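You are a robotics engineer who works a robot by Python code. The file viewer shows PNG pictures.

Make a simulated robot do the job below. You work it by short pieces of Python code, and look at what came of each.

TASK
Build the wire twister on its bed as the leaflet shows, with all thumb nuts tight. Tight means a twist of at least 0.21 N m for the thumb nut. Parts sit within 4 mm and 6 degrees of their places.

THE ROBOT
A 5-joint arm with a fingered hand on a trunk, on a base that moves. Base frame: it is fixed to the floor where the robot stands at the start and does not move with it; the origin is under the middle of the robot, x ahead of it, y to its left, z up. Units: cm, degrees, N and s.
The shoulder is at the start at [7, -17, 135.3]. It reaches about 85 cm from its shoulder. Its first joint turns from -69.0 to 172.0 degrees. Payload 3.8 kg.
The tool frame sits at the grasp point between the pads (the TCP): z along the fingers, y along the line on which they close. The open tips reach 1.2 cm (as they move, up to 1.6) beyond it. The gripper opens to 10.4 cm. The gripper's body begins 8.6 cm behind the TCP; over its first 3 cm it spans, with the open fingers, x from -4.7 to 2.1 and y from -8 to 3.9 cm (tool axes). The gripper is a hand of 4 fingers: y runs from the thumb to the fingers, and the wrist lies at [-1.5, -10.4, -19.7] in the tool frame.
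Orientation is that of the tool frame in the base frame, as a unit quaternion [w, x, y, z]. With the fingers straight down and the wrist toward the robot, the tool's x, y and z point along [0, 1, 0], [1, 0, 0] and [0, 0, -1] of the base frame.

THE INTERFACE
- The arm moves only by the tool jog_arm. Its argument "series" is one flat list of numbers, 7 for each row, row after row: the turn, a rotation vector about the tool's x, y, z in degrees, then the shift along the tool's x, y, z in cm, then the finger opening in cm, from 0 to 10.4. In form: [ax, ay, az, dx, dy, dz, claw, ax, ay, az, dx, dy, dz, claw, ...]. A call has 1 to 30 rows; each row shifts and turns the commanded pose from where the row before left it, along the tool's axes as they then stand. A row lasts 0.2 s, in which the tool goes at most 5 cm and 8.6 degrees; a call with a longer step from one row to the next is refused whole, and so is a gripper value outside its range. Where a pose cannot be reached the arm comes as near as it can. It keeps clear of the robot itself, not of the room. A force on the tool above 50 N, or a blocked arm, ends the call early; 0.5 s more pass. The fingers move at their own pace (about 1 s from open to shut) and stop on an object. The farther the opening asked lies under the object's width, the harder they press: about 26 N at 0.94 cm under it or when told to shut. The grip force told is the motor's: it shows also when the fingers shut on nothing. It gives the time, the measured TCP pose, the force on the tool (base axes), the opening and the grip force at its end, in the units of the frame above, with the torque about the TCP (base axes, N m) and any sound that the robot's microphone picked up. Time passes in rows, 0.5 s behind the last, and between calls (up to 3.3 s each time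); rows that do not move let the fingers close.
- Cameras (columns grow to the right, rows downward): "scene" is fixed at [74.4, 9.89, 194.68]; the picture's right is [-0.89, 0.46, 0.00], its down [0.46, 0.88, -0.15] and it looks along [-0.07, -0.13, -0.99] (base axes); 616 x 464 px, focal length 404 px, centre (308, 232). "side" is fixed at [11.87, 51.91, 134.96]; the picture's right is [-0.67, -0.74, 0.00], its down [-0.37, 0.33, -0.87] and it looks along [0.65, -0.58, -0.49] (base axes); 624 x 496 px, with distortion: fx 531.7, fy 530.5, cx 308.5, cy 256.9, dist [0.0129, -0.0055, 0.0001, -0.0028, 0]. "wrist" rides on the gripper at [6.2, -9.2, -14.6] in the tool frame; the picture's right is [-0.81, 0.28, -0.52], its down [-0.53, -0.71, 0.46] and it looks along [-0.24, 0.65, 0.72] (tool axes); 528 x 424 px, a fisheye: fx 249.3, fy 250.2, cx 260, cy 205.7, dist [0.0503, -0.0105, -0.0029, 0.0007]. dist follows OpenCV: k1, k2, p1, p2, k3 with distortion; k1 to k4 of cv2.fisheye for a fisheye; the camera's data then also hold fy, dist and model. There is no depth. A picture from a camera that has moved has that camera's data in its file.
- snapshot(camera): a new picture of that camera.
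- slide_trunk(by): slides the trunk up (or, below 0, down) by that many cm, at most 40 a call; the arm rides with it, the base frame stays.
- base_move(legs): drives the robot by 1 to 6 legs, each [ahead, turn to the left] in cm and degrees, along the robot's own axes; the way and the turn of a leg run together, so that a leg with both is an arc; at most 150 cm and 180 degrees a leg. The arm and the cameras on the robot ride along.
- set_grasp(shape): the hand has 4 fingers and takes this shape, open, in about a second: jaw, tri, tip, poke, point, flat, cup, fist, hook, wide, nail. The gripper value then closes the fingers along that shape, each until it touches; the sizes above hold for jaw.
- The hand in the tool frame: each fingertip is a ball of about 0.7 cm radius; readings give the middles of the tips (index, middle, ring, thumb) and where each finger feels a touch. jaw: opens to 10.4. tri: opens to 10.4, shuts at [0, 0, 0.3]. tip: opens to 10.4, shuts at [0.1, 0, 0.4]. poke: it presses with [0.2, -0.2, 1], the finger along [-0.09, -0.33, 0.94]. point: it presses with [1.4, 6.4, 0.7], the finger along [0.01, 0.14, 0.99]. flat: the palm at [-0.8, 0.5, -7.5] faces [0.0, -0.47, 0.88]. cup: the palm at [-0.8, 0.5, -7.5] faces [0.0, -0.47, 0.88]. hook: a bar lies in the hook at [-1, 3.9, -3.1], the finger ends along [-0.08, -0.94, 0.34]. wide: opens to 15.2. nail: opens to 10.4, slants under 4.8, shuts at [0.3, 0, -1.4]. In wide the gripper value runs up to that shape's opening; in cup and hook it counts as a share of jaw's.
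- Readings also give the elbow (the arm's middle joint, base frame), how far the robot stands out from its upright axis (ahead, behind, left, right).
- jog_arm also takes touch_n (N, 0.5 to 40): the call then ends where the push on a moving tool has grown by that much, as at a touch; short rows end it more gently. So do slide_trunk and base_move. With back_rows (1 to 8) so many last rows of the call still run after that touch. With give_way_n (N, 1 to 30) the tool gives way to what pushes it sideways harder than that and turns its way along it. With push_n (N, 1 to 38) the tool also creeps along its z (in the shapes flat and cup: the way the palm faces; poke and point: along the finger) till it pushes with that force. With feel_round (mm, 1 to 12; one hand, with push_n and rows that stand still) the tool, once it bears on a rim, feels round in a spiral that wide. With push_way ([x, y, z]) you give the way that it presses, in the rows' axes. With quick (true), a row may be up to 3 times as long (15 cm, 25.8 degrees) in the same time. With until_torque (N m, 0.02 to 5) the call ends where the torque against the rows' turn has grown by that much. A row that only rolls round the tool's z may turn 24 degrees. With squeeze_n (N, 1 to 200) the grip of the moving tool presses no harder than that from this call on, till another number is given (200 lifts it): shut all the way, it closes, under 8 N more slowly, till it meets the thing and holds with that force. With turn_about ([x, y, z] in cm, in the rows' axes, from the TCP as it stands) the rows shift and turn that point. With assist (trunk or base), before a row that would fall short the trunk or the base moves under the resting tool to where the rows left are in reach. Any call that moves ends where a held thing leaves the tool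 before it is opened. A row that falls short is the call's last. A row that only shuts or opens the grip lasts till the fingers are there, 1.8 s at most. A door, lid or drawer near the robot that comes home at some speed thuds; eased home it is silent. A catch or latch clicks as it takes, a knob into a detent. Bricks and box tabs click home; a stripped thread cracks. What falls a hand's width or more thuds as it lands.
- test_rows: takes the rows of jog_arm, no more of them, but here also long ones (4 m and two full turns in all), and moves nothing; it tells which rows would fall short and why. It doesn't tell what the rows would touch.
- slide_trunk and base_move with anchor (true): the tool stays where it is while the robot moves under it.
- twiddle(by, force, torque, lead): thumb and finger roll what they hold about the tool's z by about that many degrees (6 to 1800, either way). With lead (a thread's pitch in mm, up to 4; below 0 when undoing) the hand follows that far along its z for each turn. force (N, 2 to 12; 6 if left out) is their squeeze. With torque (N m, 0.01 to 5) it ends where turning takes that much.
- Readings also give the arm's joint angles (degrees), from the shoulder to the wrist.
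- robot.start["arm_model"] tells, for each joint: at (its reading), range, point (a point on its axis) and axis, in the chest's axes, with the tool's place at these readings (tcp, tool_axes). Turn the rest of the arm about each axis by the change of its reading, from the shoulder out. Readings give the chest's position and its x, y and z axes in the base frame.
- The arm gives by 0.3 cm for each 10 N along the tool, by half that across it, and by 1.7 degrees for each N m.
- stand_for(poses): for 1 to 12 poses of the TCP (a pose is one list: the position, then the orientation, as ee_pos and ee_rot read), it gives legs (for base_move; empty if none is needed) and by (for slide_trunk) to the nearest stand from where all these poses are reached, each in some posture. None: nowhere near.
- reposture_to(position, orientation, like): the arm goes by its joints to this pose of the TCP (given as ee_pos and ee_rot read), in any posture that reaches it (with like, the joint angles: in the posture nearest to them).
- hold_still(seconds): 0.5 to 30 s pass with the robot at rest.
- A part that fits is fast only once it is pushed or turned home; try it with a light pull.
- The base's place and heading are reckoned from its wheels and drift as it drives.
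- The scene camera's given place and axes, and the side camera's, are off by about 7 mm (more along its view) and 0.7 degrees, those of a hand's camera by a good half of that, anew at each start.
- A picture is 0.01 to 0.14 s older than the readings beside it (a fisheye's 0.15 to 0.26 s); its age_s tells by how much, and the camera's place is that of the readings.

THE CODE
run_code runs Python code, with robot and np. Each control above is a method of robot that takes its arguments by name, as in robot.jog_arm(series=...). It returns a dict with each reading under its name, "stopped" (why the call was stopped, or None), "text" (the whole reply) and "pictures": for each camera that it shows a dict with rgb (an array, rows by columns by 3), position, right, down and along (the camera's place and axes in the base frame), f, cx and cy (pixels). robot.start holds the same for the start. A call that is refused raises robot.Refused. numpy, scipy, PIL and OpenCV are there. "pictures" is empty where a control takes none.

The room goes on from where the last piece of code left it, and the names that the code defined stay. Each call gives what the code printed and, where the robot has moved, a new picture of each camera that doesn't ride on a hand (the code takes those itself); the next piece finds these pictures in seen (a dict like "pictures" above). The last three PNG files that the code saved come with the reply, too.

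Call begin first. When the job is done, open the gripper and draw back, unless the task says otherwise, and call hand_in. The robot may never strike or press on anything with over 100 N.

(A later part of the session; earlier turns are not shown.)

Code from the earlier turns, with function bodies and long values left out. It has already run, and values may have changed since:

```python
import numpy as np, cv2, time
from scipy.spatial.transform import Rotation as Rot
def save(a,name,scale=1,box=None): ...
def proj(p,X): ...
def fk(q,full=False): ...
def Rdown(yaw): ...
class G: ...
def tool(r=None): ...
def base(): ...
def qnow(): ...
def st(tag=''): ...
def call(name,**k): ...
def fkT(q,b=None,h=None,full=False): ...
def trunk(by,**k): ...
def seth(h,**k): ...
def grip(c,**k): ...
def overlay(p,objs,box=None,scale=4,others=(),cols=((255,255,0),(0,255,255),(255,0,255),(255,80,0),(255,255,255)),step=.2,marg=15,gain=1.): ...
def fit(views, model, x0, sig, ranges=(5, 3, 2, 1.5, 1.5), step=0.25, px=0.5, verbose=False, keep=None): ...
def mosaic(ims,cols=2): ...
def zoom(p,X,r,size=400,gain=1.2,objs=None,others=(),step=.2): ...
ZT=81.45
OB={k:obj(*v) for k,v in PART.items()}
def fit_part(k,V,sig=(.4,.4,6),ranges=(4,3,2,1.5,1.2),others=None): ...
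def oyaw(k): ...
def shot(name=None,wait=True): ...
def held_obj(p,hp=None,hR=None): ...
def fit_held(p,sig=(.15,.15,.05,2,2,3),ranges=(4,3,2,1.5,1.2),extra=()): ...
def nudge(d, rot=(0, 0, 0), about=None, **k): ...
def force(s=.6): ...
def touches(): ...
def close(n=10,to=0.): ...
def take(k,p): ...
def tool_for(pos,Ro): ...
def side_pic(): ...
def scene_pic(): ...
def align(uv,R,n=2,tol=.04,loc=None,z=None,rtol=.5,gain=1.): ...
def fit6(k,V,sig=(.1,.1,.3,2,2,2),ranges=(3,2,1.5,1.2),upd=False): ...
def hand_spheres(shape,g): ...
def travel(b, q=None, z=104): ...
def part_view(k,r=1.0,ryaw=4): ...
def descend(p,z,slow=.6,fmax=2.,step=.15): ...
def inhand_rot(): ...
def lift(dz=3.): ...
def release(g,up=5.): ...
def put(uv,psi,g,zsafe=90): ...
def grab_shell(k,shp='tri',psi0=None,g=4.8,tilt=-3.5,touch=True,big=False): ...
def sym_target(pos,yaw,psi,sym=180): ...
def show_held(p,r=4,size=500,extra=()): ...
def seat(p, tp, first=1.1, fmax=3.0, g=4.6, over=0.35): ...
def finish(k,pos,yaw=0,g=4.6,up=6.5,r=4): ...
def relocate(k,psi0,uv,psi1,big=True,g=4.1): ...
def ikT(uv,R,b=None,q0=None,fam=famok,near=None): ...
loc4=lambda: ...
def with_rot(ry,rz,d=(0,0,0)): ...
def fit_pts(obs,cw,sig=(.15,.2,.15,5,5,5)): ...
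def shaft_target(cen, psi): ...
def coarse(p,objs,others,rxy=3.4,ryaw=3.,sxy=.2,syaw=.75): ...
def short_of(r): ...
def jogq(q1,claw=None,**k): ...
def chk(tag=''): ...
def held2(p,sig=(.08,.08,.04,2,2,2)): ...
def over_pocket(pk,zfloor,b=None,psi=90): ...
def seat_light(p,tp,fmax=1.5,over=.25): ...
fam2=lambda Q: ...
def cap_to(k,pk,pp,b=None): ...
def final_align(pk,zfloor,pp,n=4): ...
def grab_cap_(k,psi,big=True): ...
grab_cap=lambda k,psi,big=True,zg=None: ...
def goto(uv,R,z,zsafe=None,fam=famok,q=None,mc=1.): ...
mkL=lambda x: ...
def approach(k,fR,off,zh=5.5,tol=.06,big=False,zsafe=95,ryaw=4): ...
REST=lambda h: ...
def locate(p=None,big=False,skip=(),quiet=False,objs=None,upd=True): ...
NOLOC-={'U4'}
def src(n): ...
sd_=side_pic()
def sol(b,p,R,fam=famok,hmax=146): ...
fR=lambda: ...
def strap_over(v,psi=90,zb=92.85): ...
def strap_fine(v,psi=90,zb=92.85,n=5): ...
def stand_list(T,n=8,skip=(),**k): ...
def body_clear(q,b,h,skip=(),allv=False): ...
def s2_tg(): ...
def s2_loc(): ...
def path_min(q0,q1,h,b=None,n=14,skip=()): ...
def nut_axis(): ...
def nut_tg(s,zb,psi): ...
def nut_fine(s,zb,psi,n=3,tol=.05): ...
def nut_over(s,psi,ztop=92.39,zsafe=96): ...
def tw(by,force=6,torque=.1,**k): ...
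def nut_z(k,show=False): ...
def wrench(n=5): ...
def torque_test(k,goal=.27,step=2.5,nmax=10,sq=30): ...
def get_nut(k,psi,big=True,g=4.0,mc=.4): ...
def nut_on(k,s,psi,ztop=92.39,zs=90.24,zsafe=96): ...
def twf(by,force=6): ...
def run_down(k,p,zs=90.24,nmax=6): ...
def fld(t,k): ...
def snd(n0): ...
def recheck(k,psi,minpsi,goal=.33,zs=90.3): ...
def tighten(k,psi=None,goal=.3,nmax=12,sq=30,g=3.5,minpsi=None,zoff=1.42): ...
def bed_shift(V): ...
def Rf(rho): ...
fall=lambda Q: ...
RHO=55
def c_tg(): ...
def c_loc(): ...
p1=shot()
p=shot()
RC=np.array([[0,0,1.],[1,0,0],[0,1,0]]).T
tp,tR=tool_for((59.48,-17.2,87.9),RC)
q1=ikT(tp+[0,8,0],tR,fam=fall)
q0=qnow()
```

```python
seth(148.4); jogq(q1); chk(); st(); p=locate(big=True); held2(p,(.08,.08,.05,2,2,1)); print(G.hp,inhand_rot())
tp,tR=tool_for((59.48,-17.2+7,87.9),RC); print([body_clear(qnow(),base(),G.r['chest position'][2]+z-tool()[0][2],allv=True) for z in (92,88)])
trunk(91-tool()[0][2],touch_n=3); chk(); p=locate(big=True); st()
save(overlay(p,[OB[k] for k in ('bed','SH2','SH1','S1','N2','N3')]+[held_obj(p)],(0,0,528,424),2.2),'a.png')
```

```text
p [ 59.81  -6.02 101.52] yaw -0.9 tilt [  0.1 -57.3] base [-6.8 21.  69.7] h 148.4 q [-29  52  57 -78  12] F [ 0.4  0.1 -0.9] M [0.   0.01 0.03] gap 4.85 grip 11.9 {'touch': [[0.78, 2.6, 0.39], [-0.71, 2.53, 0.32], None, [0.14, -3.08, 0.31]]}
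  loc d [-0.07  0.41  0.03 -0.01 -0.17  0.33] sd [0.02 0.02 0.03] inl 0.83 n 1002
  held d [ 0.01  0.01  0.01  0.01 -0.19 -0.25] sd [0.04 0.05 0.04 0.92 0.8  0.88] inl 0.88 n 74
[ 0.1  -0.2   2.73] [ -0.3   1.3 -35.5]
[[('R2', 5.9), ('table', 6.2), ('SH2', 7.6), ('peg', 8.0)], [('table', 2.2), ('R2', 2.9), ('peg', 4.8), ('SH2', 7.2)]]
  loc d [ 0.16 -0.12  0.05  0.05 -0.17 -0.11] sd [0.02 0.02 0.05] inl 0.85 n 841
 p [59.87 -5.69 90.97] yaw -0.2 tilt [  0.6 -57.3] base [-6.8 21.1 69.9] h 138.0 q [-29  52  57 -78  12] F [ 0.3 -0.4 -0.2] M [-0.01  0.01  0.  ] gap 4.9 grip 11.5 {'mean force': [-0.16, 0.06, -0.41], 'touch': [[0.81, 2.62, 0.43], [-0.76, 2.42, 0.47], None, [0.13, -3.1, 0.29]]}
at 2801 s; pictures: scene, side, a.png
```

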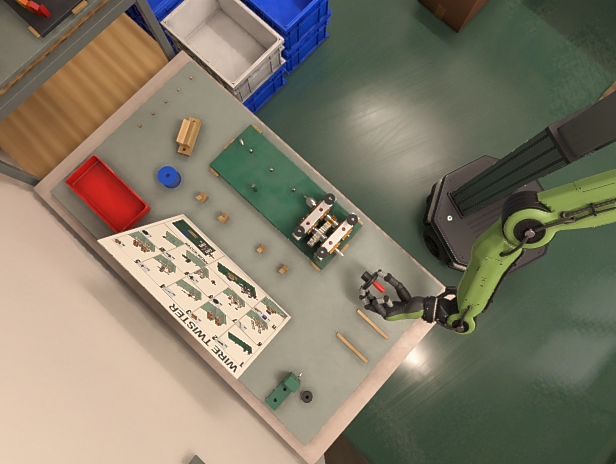

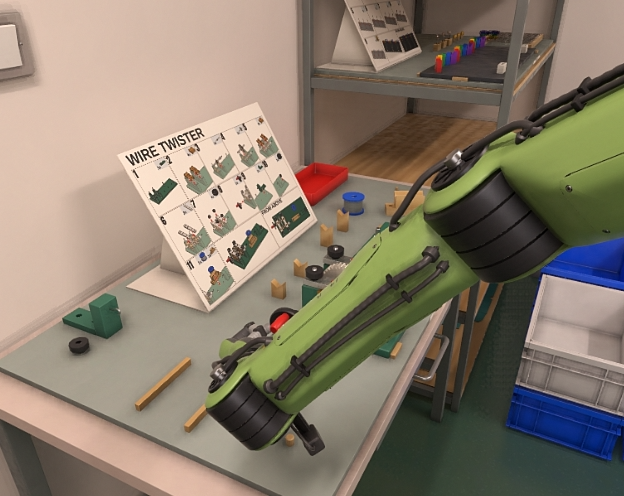

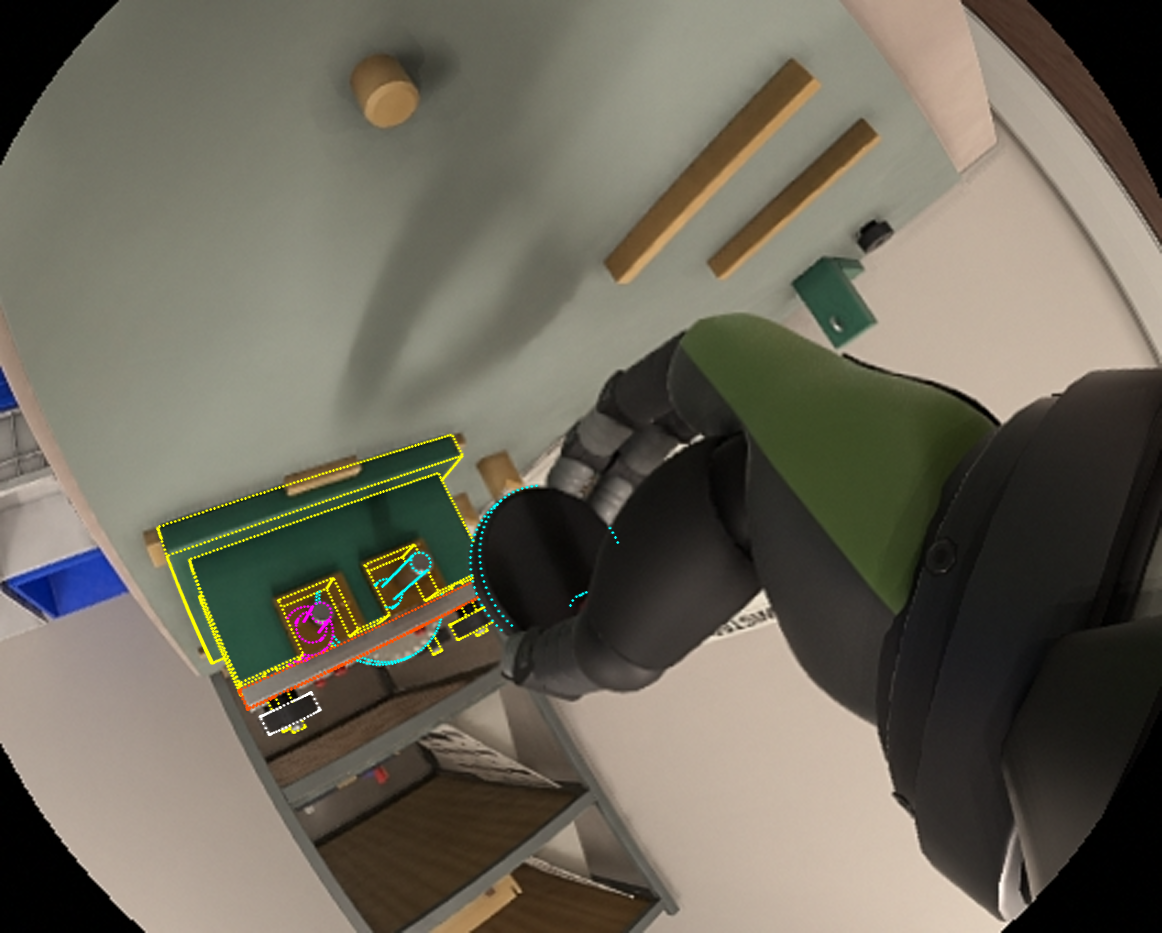

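```python
pA=p; trunk(87.85-tool()[0][2],touch_n=3); chk(); pB=locate(); s=scene_pic(); E=np.array([59.48,-15.56,87.82])
def fit_end(V,sig=(.2,.2,.2,.05)):
    mk=lambda x:([('c',(0,-2.2,0),(0,0,0),.5+x[3])],E+x[:3],np.eye(3))
    x,sd,inl,n=fit(V,lambda x:[(c,[mk(x)],[held_obj(c)] if 'tool' in c else []) for c in V],np.zeros(4),sig,ranges=(2,1.5,1.2),step=.1); print(E+x[:3],'r',.5+x[3],sd,inl,n); return mk(x)
o1=fit_end([pA,pB]); o2=fit_end([pA,pB,s,sd_]); 
save(mosaic([zoom(c,E,2.5,500,objs=[o2],gain=1.7,step=.1) for c in (pA,pB,s,sd_)]),'a.png')
save(mosaic([zoom(c,held_obj(pB)[1]+[0,0,0],8,700,objs=[held_obj(pB),o2],gain=1.7) for c in (pB,s)]),'b.png')
```

```text
loc d [-0.02 -0.13  0.05  0.07 -0.19  0.18] sd [0.02 0.02 0.07] inl 0.84 n 626
[ 59.45 -15.52  87.83] r 0.6053312497388009 [0.06 0.14 0.02 0.01] 0.9854380134345042 60.905243832152
[ 59.48 -15.61  87.83] r 0.6043131330523879 [0.02 0.05 0.01 0.01] 0.9752727099456506 98.51443508405552
at 2805 s; pictures: scene, side, a.png, b.png
```

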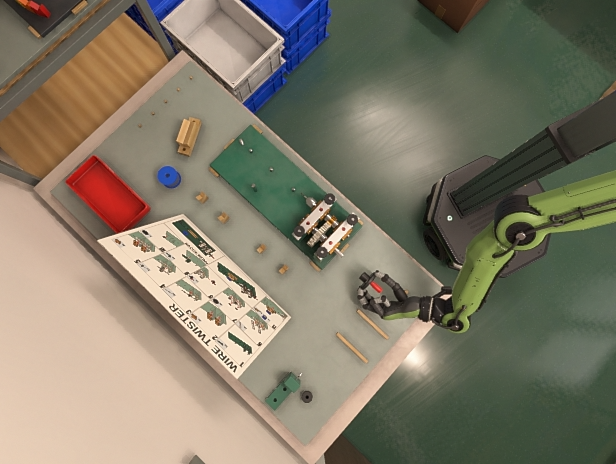

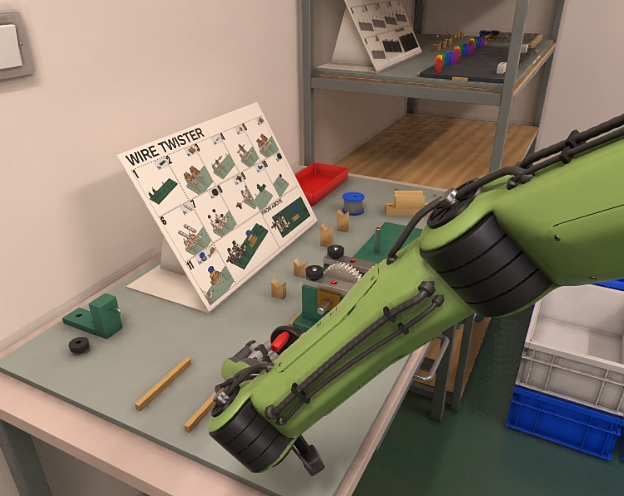

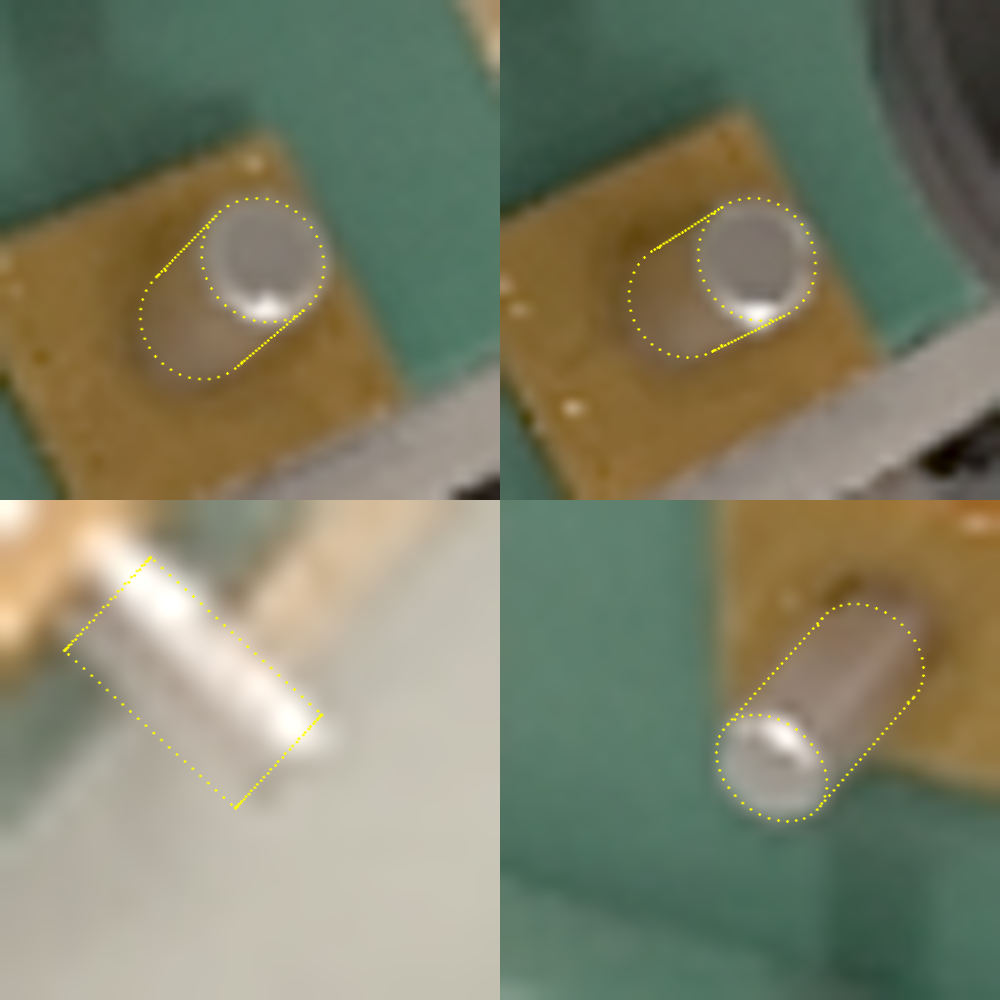

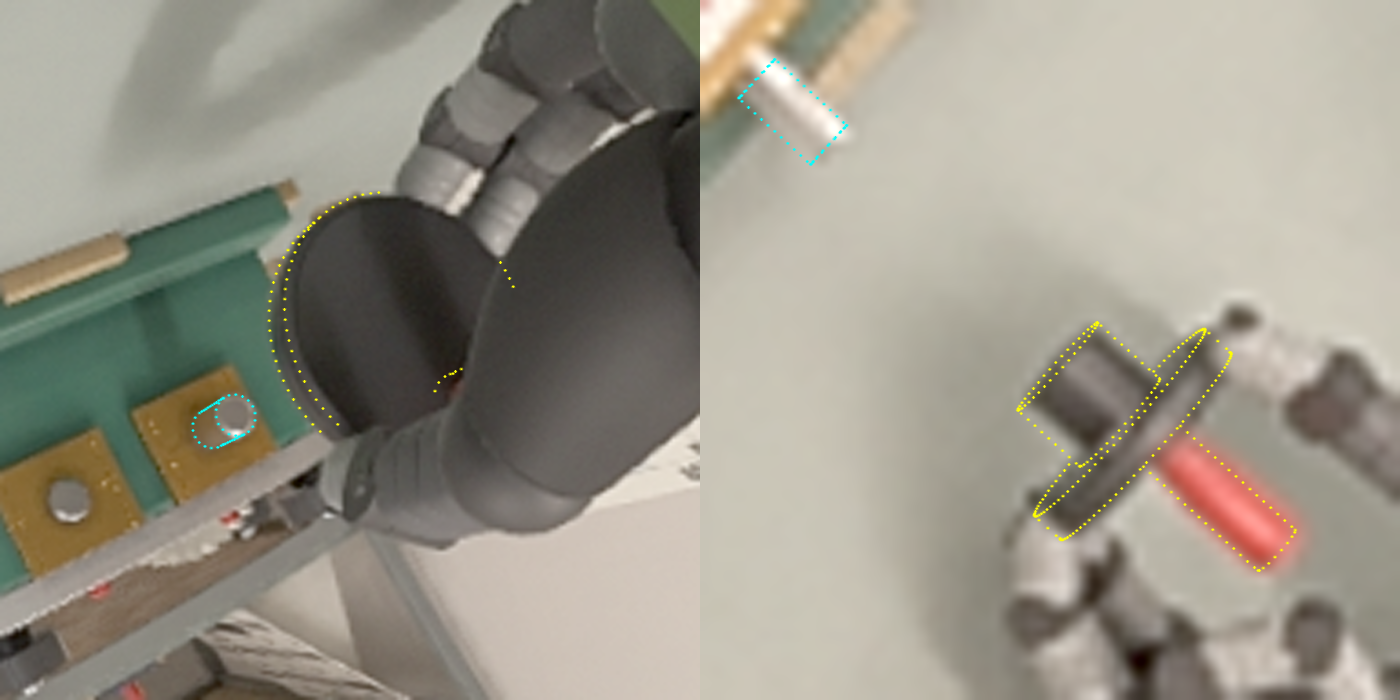

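```python
def heldS(p,sig=(.08,.08,.08,1.5,1.5,1)):
    d=dict(scene_pic(),tool=p['tool']); S=hand_spheres(G.r['shape'],max(G.r['finger_gap'],0)); X=S[:,:3]@p['tool'][1].T+p['tool'][0]; m=np.zeros(d['rgb'].shape[:2],np.uint8)
    for (u,v),x,r in zip(proj(d,X),X,S[:,3]): cv2.circle(m,(int(round(u)),int(round(v))),int(r*.9*d['f']/np.linalg.norm(x-d['position'])),1,-1)
    d['mask']=m; fit_held(p,sig,ranges=(2,1.5,1.2),extra=[d]); return d
AX=np.array([59.48,0,87.83])
def crank_to(v,n=3,tol=.04):
    tp,tR=tool_for((AX[0],v,AX[2]),RC); return align(tp,tR,n,tol=tol,z=tp[2],rtol=.4,gain=.9)
p=locate(); s=heldS(p); print(G.hp,inhand_rot())
for v in (-10.5,-12.5,-14.2):
    tp,tR=tool_for((AX[0],v,AX[2]),RC); p=locate(quiet=True); nudge(tp-p['tool'][0],Rot.from_matrix(tR@p['tool'][1].T).as_rotvec(degrees=True)); print(tool()[0],force(.5).round(1))
p=locate(); s=heldS(p); p=crank_to(-14.8); s=heldS(p,(.04,.04,.04,.7,.7,.5)); ho=held_obj(p); print(ho[1],np.degrees(ho[2][[0,2],2]),G.hp)
save(mosaic([zoom(c,ho[1]+[0,1,0],5.5,750,objs=[ho,o2],gain=1.7) for c in (p,s)]+[zoom(s,ho[1]+[0,1,0],5.5,750,gain=1.7),zoom(side_pic(),ho[1]+[0,1,0],5.5,750,gain=1.7)]),'a.png')
```

```text
loc d [-0.01  0.01  0.06  0.08 -0.19 -0.01] sd [0.02 0.02 0.07] inl 0.83 n 624
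  held d [-0.06  0.02 -0.02 -0.35 -1.09  0.03] sd [0.03 0.04 0.03 0.79 0.72 0.9 ] inl 0.79 n 90
[ 0.04 -0.17  2.71] [  0.6   0.7 -35.5]
[59.64 -7.94 87.61] [-0.3  0.  -0.1]
[59.56 -9.93 87.67] [-0.2 -0.3 -0.3]
[ 59.6  -11.44  87.65] [ 0.   0.4 -0.4]
  loc d [ 0.05 -0.07  0.07  0.08 -0.22  0.  ] sd [0.01 0.02 0.06] inl 0.79 n 525
  held d [-0.06 -0.01 -0.02  0.1  -1.17  0.07] sd [0.03 0.04 0.03 0.74 0.72 0.9 ] inl 0.80 n 91
  align (-0.02 -0.57) (0.03 -0.04) rot [-0.06 -0.03  0.04] z 87.74 inl 0.83
  held d [-0.02 -0.01  0.01  0.03 -0.28  0.04] sd [0.02 0.03 0.03 0.47 0.47 0.48] inl 0.83 n 96
[ 59.45 -14.77  87.86] [-0.1  -0.18] [-0.04 -0.19  2.7 ]
at 2816 s; pictures: scene, side, a.png
```

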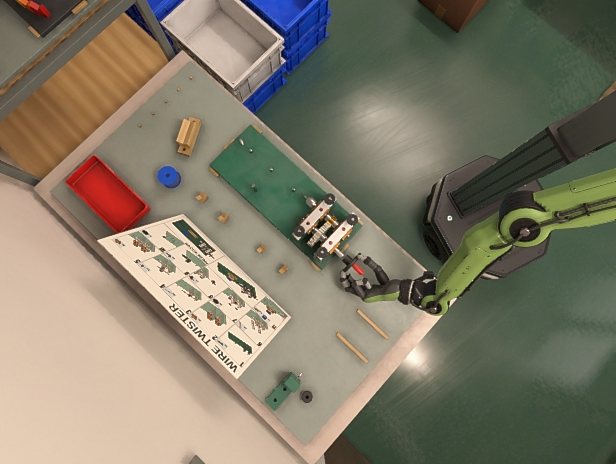

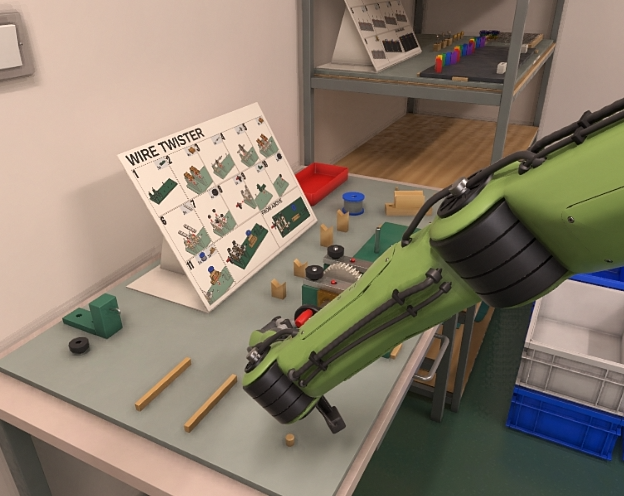

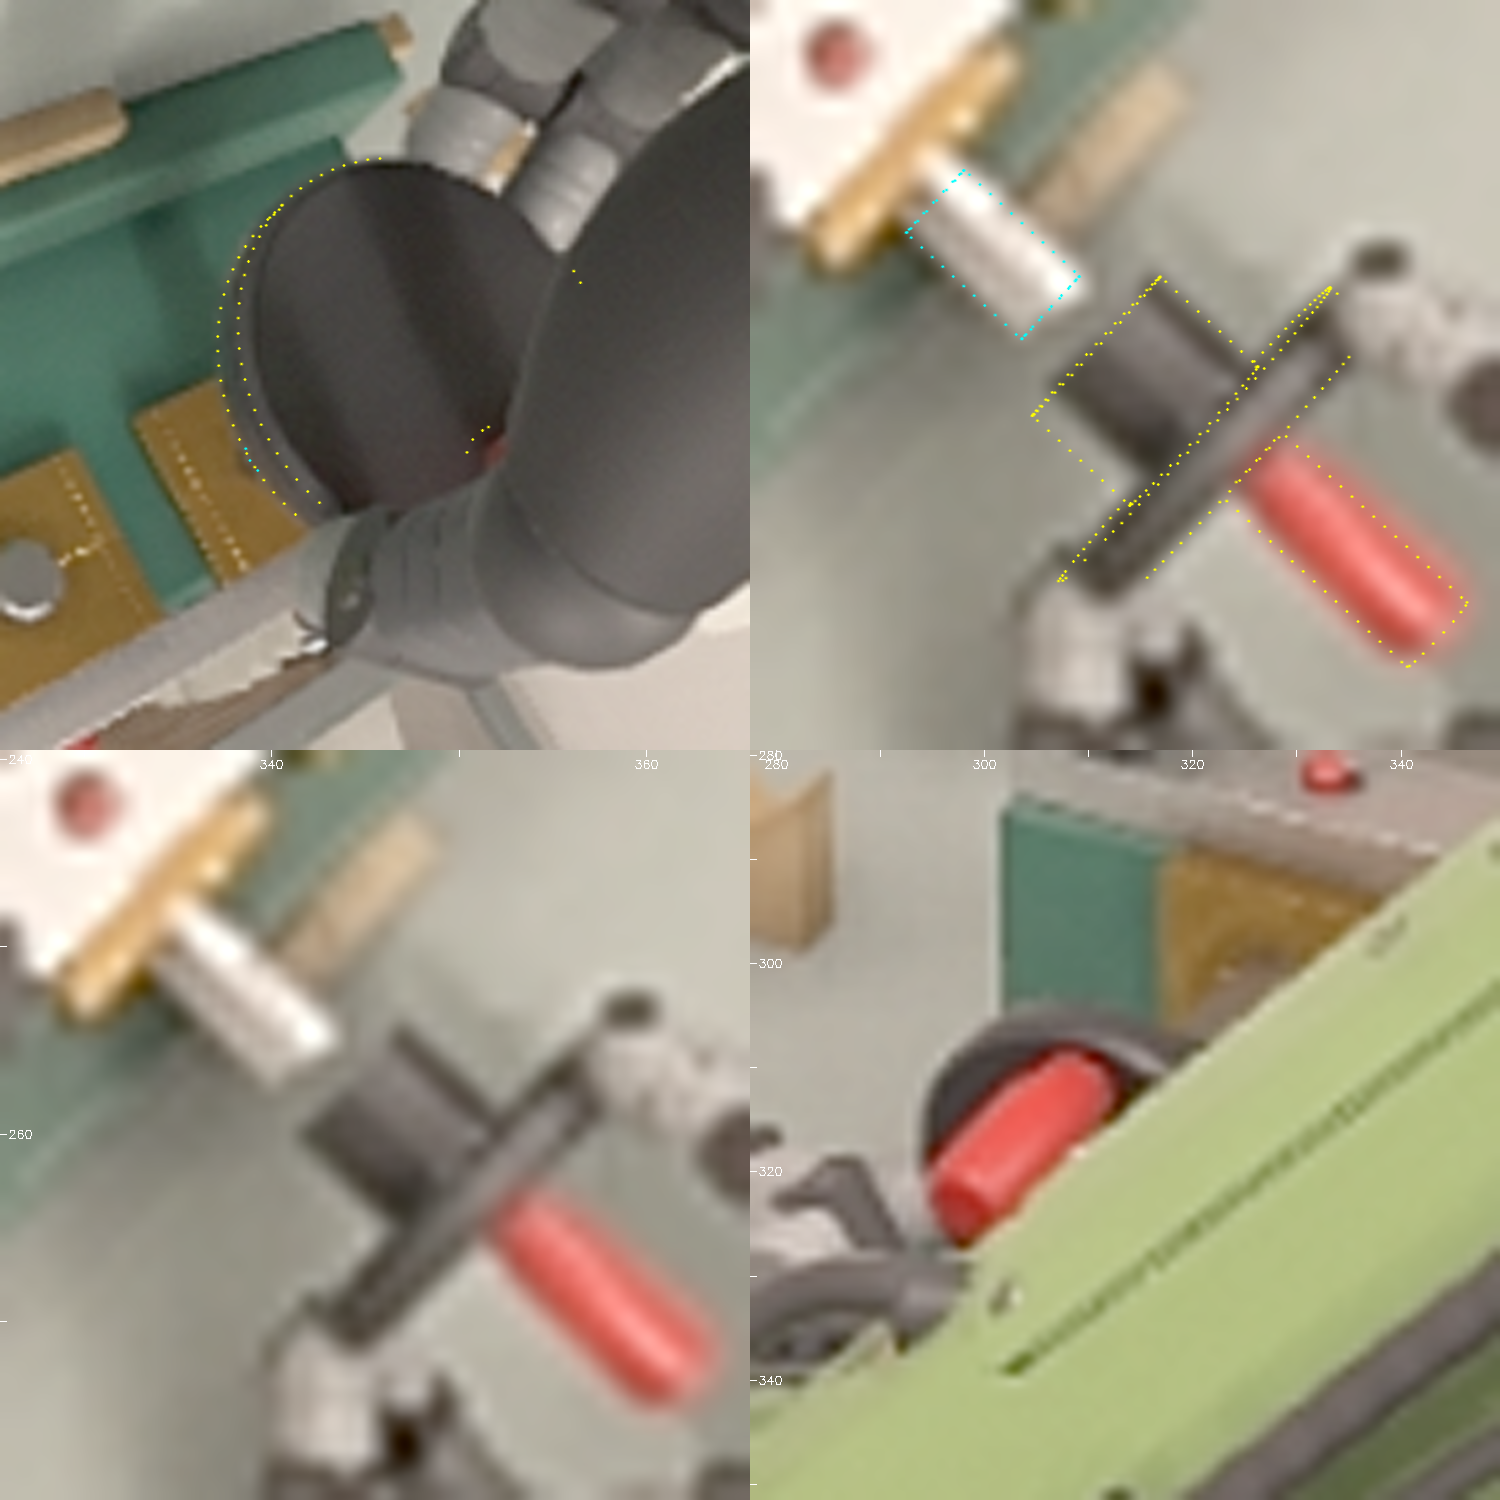

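```python
def push_v(dist,step=.15,fmax=4.,relieve=True):
    done=0; n0=len(G.log); f=np.zeros(3); 
    while done<dist-1e-6:
        s_=min(step,dist-done); d=np.array([0,-s_,0.])
        if relieve: d[[0,2]]=np.where(np.abs(f[[0,2]])>1.2,f[[0,2]]*.012,0).clip(-.05,.05)
        nudge(d); done+=s_; f=force(.5)-G.f0; tp,tR=tool(); print('  %.2f'%done,(tp+tR@G.hp).round(2),f.round(1),G.r['torque'],G.r['finger_gap'],snd(n0))
        if f[1]>fmax or np.hypot(f[0],f[2])>8: break
    return done,f
G.f0=force(2.); print(G.f0); push_v(1.8)
p=locate(); s=heldS(p,(.04,.04,.06,1,1,.5)); ho=held_obj(p); print(ho[1],np.degrees(ho[2][[0,2],2]),G.hp,touches())
save(mosaic([zoom(c,ho[1]+[0,1,0],5.5,750,objs=[ho],gain=1.7) for c in (p,s)]),'a.png')
```

```text
[ 0.07 -0.16 -0.4 ]
  0.15 [ 59.47 -14.88  87.84] [0.2 0.1 0.2] [0.0, -0.03, -0.01] 4.86 []
  0.30 [ 59.57 -15.    87.87] [-0.3  0.1 -0.2] [0.02, -0.01, -0.04] 4.86 []
  0.45 [ 59.36 -15.22  87.81] [ 0.1 -0.2 -0.2] [-0.05, 0.0, -0.03] 4.82 []
  0.60 [ 59.46 -15.31  87.89] [ 0.1  0.5 -0.6] [-0.01, 0.01, -0.02] 4.82 []
  0.75 [ 59.51 -15.55  87.79] [0.4 0.3 0.3] [-0.05, 0.0, -0.02] 4.82 []
  0.90 [ 59.63 -15.76  87.86] [0.1 0.1 0.1] [-0.03, 0.0, 0.01] 4.85 []
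  1.05 [ 59.64 -15.83  87.9 ] [0.3 0.  0. ] [0.0, -0.01, -0.03] 4.85 []
  1.20 [ 59.48 -16.11  87.72] [-0.1  0.4  0.4] [-0.03, 0.01, 0.01] 4.85 []
  1.35 [ 59.55 -16.05  87.8 ] [0.6 0.1 0.5] [-0.02, -0.02, -0.01] 4.85 []
  1.50 [ 59.52 -16.26  87.78] [0.2 0.4 0.4] [-0.04, -0.06, 0.0] 4.85 []
  1.65 [ 59.51 -16.54  87.96] [ 0.4 -0.2 -0.5] [0.02, -0.01, 0.01] 4.85 []
  1.80 [ 59.45 -16.53  87.79] [0.4 0.4 0.5] [0.03, 0.04, 0.01] 4.85 []
  loc d [-0.02 -0.06  0.08  0.08 -0.21 -0.05] sd [0.01 0.02 0.06] inl 0.84 n 494
  held d [-0.02 -0.01  0.02 -0.44 -0.36  0.03] sd [0.03 0.03 0.03 0.55 0.55 0.48] inl 0.80 n 83
[ 59.45 -16.62  87.83] [-0.67 -0.15] [-0.06 -0.2   2.71] {'touch': [[0.78, 2.67, 0.37], [-0.67, 2.48, 0.44], None, [0.08, -3.09, 0.34]]}
at 2831 s; pictures: scene, side, a.png
```

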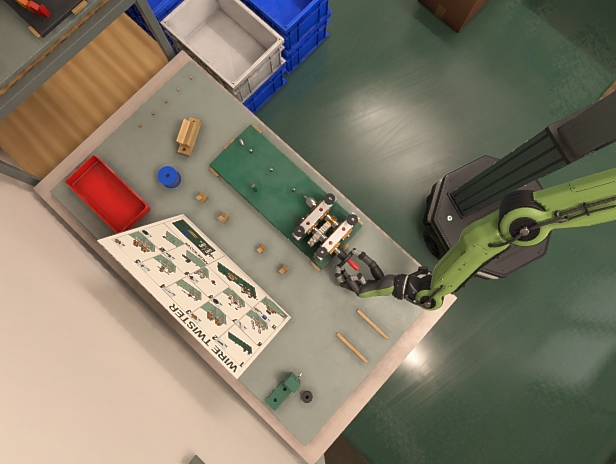

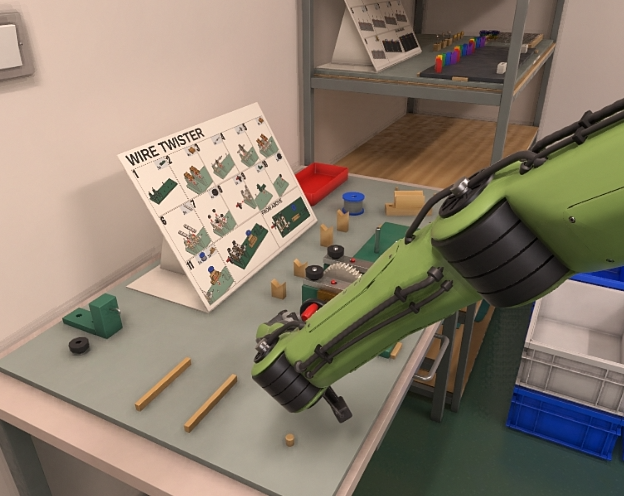

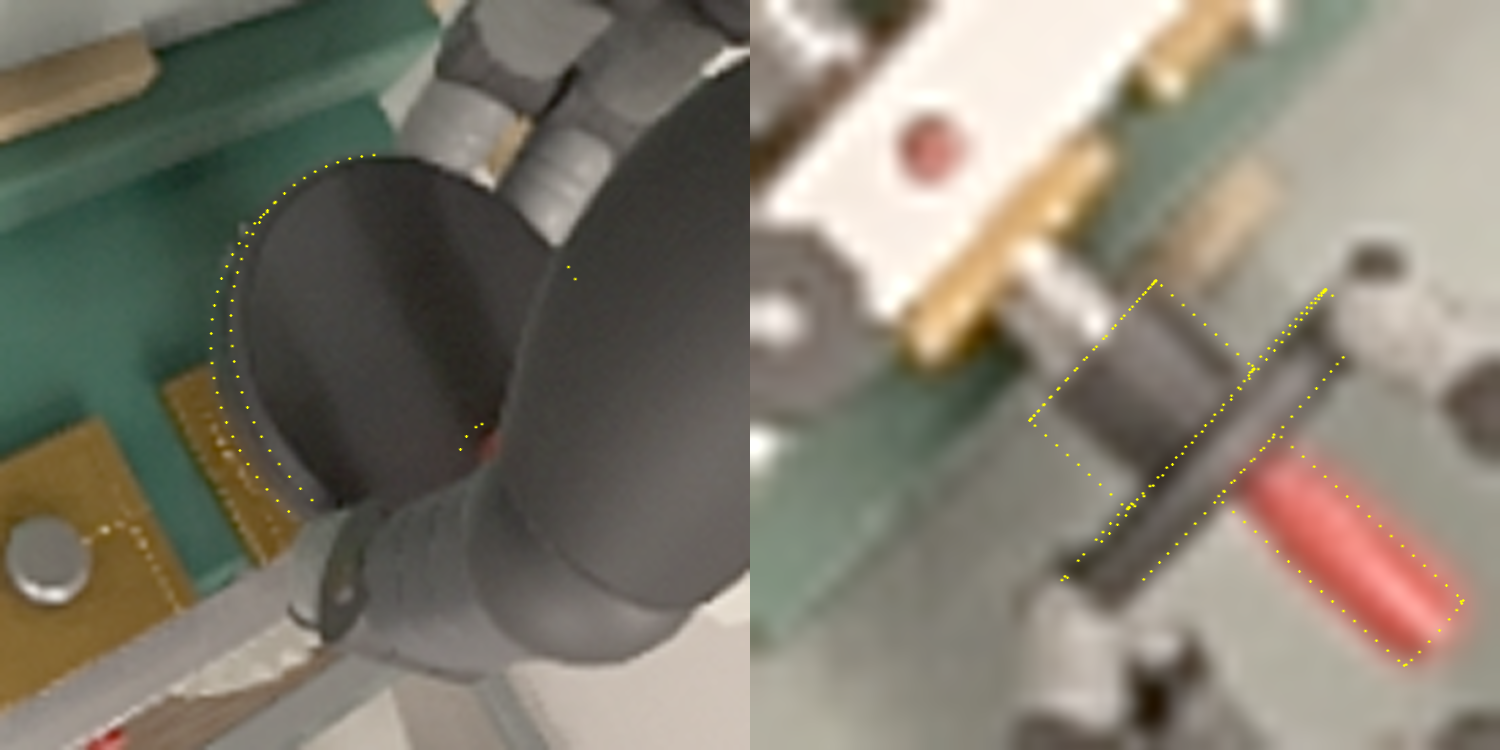

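```python
push_v(1.3,.12,5.)
p=locate(); s=heldS(p,(.04,.04,.06,1,1,.5)); ho=held_obj(p); print(ho[1],np.degrees(ho[2][[0,2],2]),G.hp,touches())
save(mosaic([zoom(c,ho[1]+[0,1,0],5.5,750,objs=[ho],gain=1.7) for c in (p,s)]),'a.png')
```

```text
0.12 [ 59.44 -16.6   87.81] [0.5 0.8 0.3] [-0.01, -0.01, -0.01] 4.85 []
  0.24 [ 59.43 -16.77  87.92] [-0.2  0.1 -0.3] [-0.02, 0.01, 0.01] 4.87 []
  0.36 [ 59.48 -17.    87.75] [0.2 0.2 0. ] [0.03, 0.02, 0.04] 4.87 []
  0.48 [ 59.5  -17.01  87.91] [ 0.3  0.5 -0.5] [0.03, 0.01, 0.03] 4.89 []
  0.60 [ 59.54 -17.32  87.79] [ 0.1 -0.2 -0.2] [0.03, 0.01, 0.01] 4.89 []
  0.72 [ 59.53 -17.37  87.82] [ 0.4  0.4 -1. ] [-0.01, 0.01, 0.02] 4.89 []
  0.84 [ 59.42 -17.47  88.03] [-0.2  0.5 -1.2] [0.0, 0.01, 0.02] 4.89 []
  0.96 [ 59.4  -17.49  88.  ] [ 0.3  1.4 -0.2] [0.01, -0.02, 0.02] 4.89 []
  1.08 [ 59.44 -17.51  88.03] [-0.2  2.8 -0.3] [-0.02, -0.02, -0.01] 4.87 []
  1.20 [ 59.57 -17.48  87.76] [-0.8  5.9  0.6] [-0.03, 0.0, -0.02] 4.91 ['heard: snap']
  loc d [-0.01  0.16  0.11  0.11 -0.17  0.17] sd [0.01 0.02 0.06] inl 0.84 n 501
  held d [ 0.   -0.01 -0.02  0.08 -0.43  0.01] sd [0.03 0.03 0.03 0.54 0.54 0.49] inl 0.78 n 84
[ 59.56 -17.38  87.9 ] [-0.93 -0.45] [-0.06 -0.2   2.69] {'touch': [[0.72, 2.62, 0.45], [-0.66, 2.54, 0.41], None, [0.1, -3.07, 0.27]]}
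at 2841 s; pictures: scene, side, a.png
```

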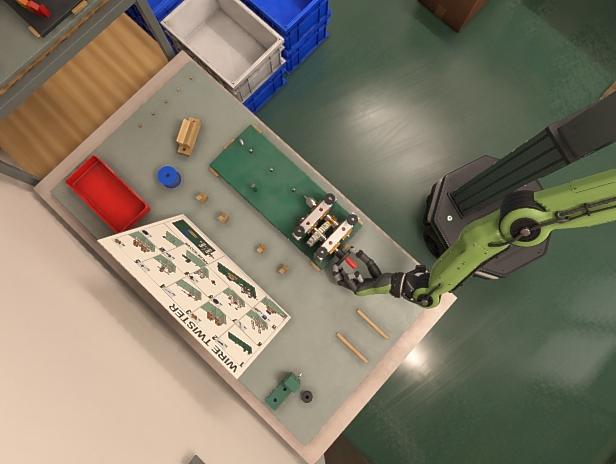

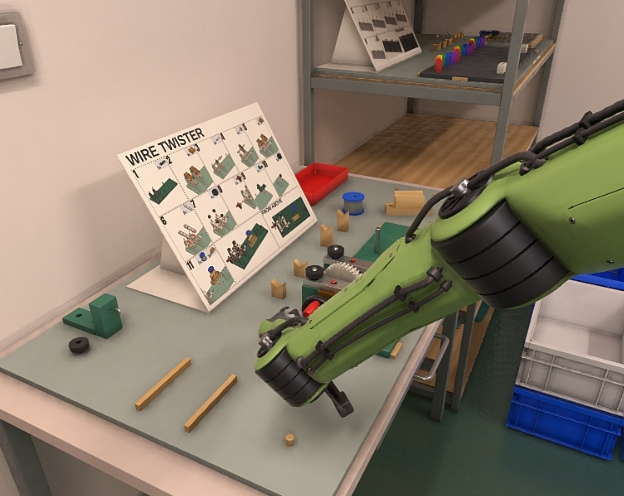

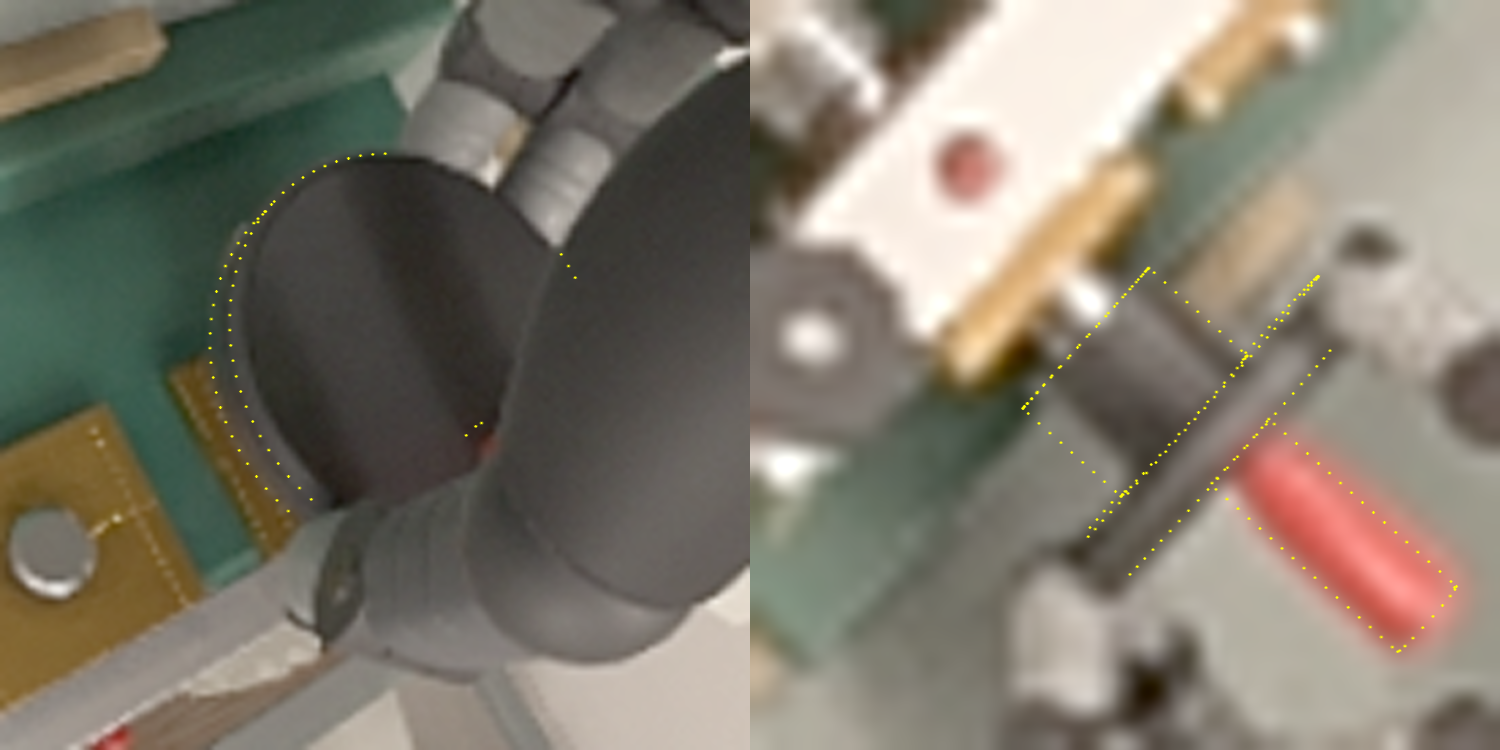

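```python
n0=len(G.log); print(force(1.)-G.f0)
for i in range(7):
    nudge([0,.1,0]); f=force(.7)-G.f0; tp,tR=tool(); print((tp+tR@G.hp).round(2),f.round(1),snd(n0))
    if f[1]<-3.: break
```

```text
[-0.34  5.75 -0.68]
[ 59.56 -17.31  87.78] [-0.1  5.4 -0.9] []
[ 59.66 -17.15  87.79] [-0.8  3.2 -0. ] []
[ 59.66 -17.14  87.85] [-0.   2.1 -0.9] []
[ 59.66 -17.14  87.85] [ 0.3  2.6 -0.5] []
[ 59.67 -17.12  87.83] [0.1 0.9 0.1] []
[ 59.55 -17.11  87.84] [-0.1 -0.6  0.2] []
[ 59.54 -17.    87.96] [ 0.7 -1.4  0.8] []
at 2851 s; pictures: scene, side
```

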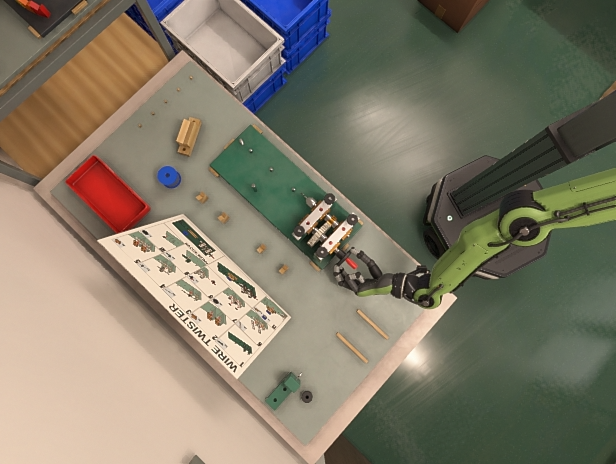

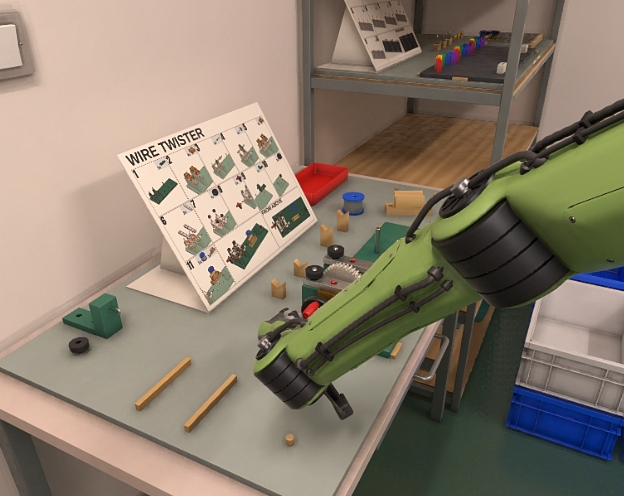

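```python
k_=0
for i in range(6):
    nudge([0,.1,0]); k_+=1; f=force(.7)-G.f0; tp,tR=tool(); print((tp+tR@G.hp).round(2),f.round(1),snd(n0))
    if f[1]<-3.: break
p=locate(); s=heldS(p,(.04,.04,.06,1,1,.5)); ho=held_obj(p); print(ho[1],np.degrees(ho[2][[0,2],2]),G.hp,touches())
save(mosaic([zoom(c,ho[1]+[0,-2,0],7,750,gain=1.5) for c in (p,s)]),'a.png')
```

```text
[ 59.56 -16.98  87.96] [-0.3 -2.3  0.8] []
[ 59.55 -16.95  88.01] [ 0.2 -4.   0.1] []
  loc d [-0.09 -0.13 -0.02 -0.   -0.17 -0.12] sd [0.01 0.02 0.06] inl 0.83 n 503
  held d [-0.03 -0.02  0.02  0.04 -0.34 -0.  ] sd [0.03 0.03 0.03 0.56 0.54 0.49] inl 0.85 n 91
[ 59.49 -17.04  87.93] [-1.04 -0.9 ] [-0.08 -0.22  2.71] {'touch': [[0.77, 2.59, 0.41], [-0.69, 2.53, 0.46], None, [0.07, -3.13, 0.33]]}
at 2853 s; pictures: scene, side, a.png
```

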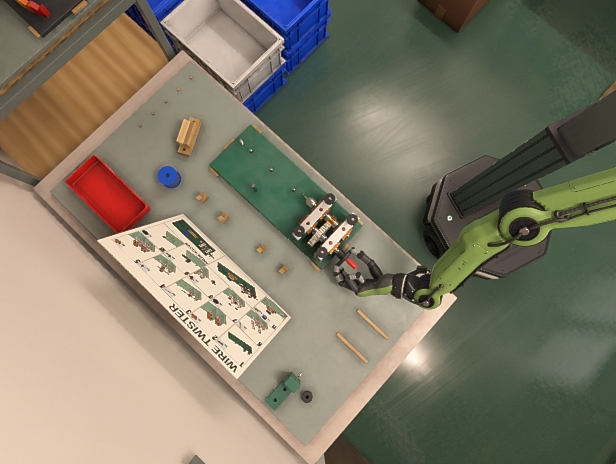

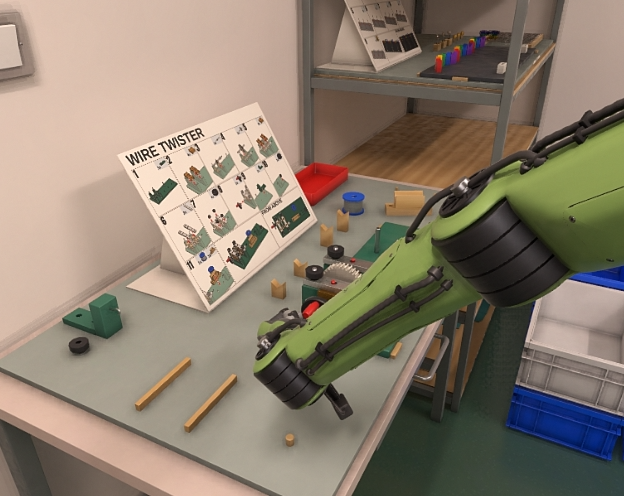

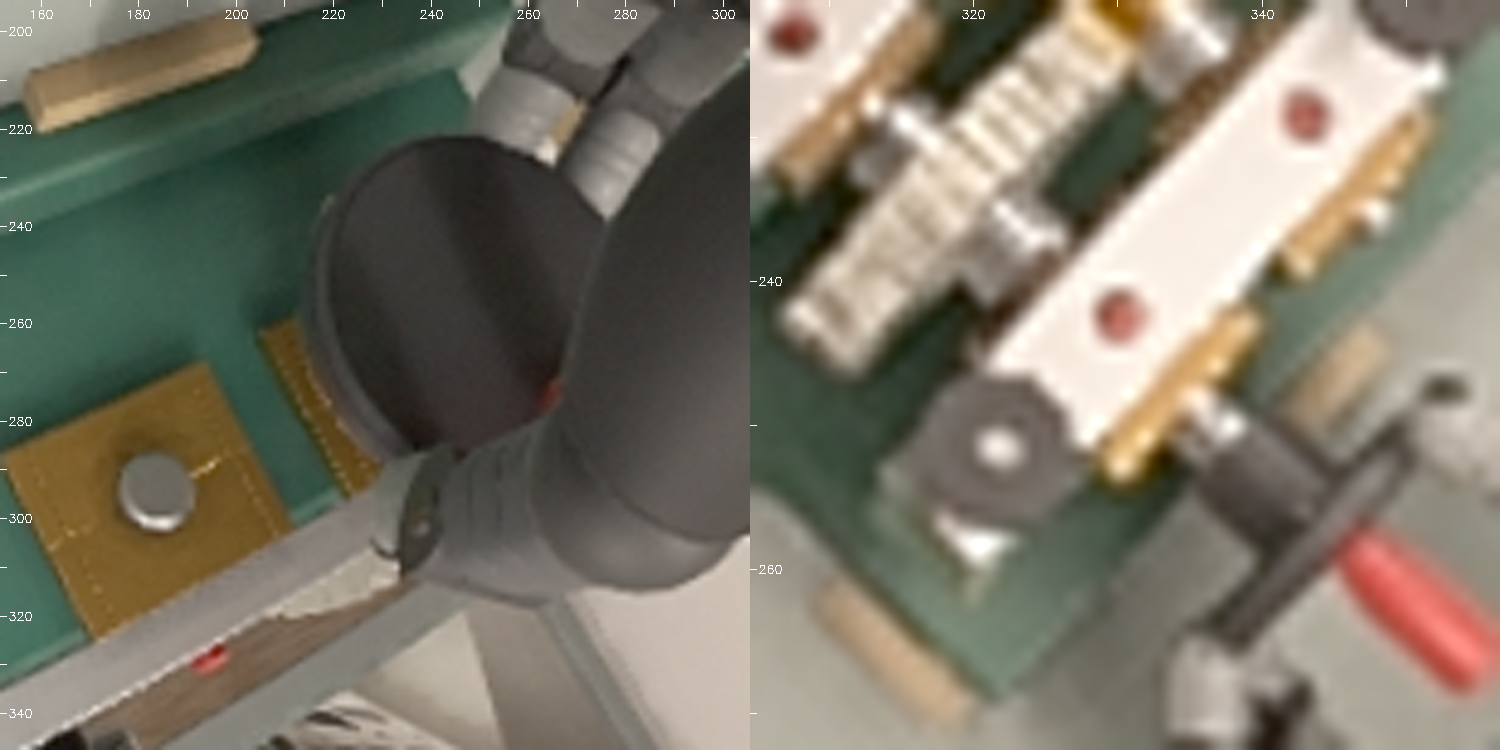

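```python
for i in range(6):
    nudge([0,-.1,0]); f=force(.7)-G.f0; print(f.round(1))
    if f[1]>0: break
p=locate(quiet=True); OB['C']=held_obj(p); call('jog_arm',series=[0,0,0,0,0,0,G.claw],squeeze_n=3); grip(6.5); G.held=None; G.f0=np.zeros(3); print(touches(),force(.5))
for i in range(5):
    nudge([0,1.6,0]); print(tool()[0].round(2),touches().get('touch'),G.r['wrist_force'])
trunk(9); p=locate(skip=['C']); s=scene_pic(); OB['C']=(OB['C'][0],np.array([59.48,-17.2,87.83]),RC); fit6('C',[p,s],(.1,.2,.1,2,5,2),upd=True); print(OB['C'][1],snd(n0))
save(mosaic([zoom(c,OB['C'][1]+[0,1,0],7,750,objs=[OB['C']],gain=1.5) for c in (p,s)]),'a.png')
```

```text
[-0.2 -3.   1.1]
[ 0.5 -1.8  0. ]
[ 0.4 -0.1  1.1]
[0.8 0.7 1.3]
{} [-0.08  0.33  0.02]
[ 59.45 -13.01  87.68] None [0.6, 0.2, -0.3]
[ 59.59 -11.34  87.79] None [-0.2, 0.6, 0.9]
[59.5  -9.69 87.67] None [0.4, -0.1, 0.2]
[59.54 -8.21 87.81] None [-0.3, 0.1, -0.9]
[59.64 -6.59 87.82] None [-0.2, -0.2, 0.6]
  loc d [ 0.1   0.03 -0.01 -0.   -0.21  0.04] sd [0.02 0.02 0.04] inl 0.82 n 883
  fit6 C [-0.12  0.15 -0.03  1.28  3.41  0.33] sd [0.03 0.03 0.02 0.33 1.29 0.59] inl 0.84 n 162
[ 59.36 -17.05  87.8 ] []
at 2870 s; pictures: scene, side, a.png
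```

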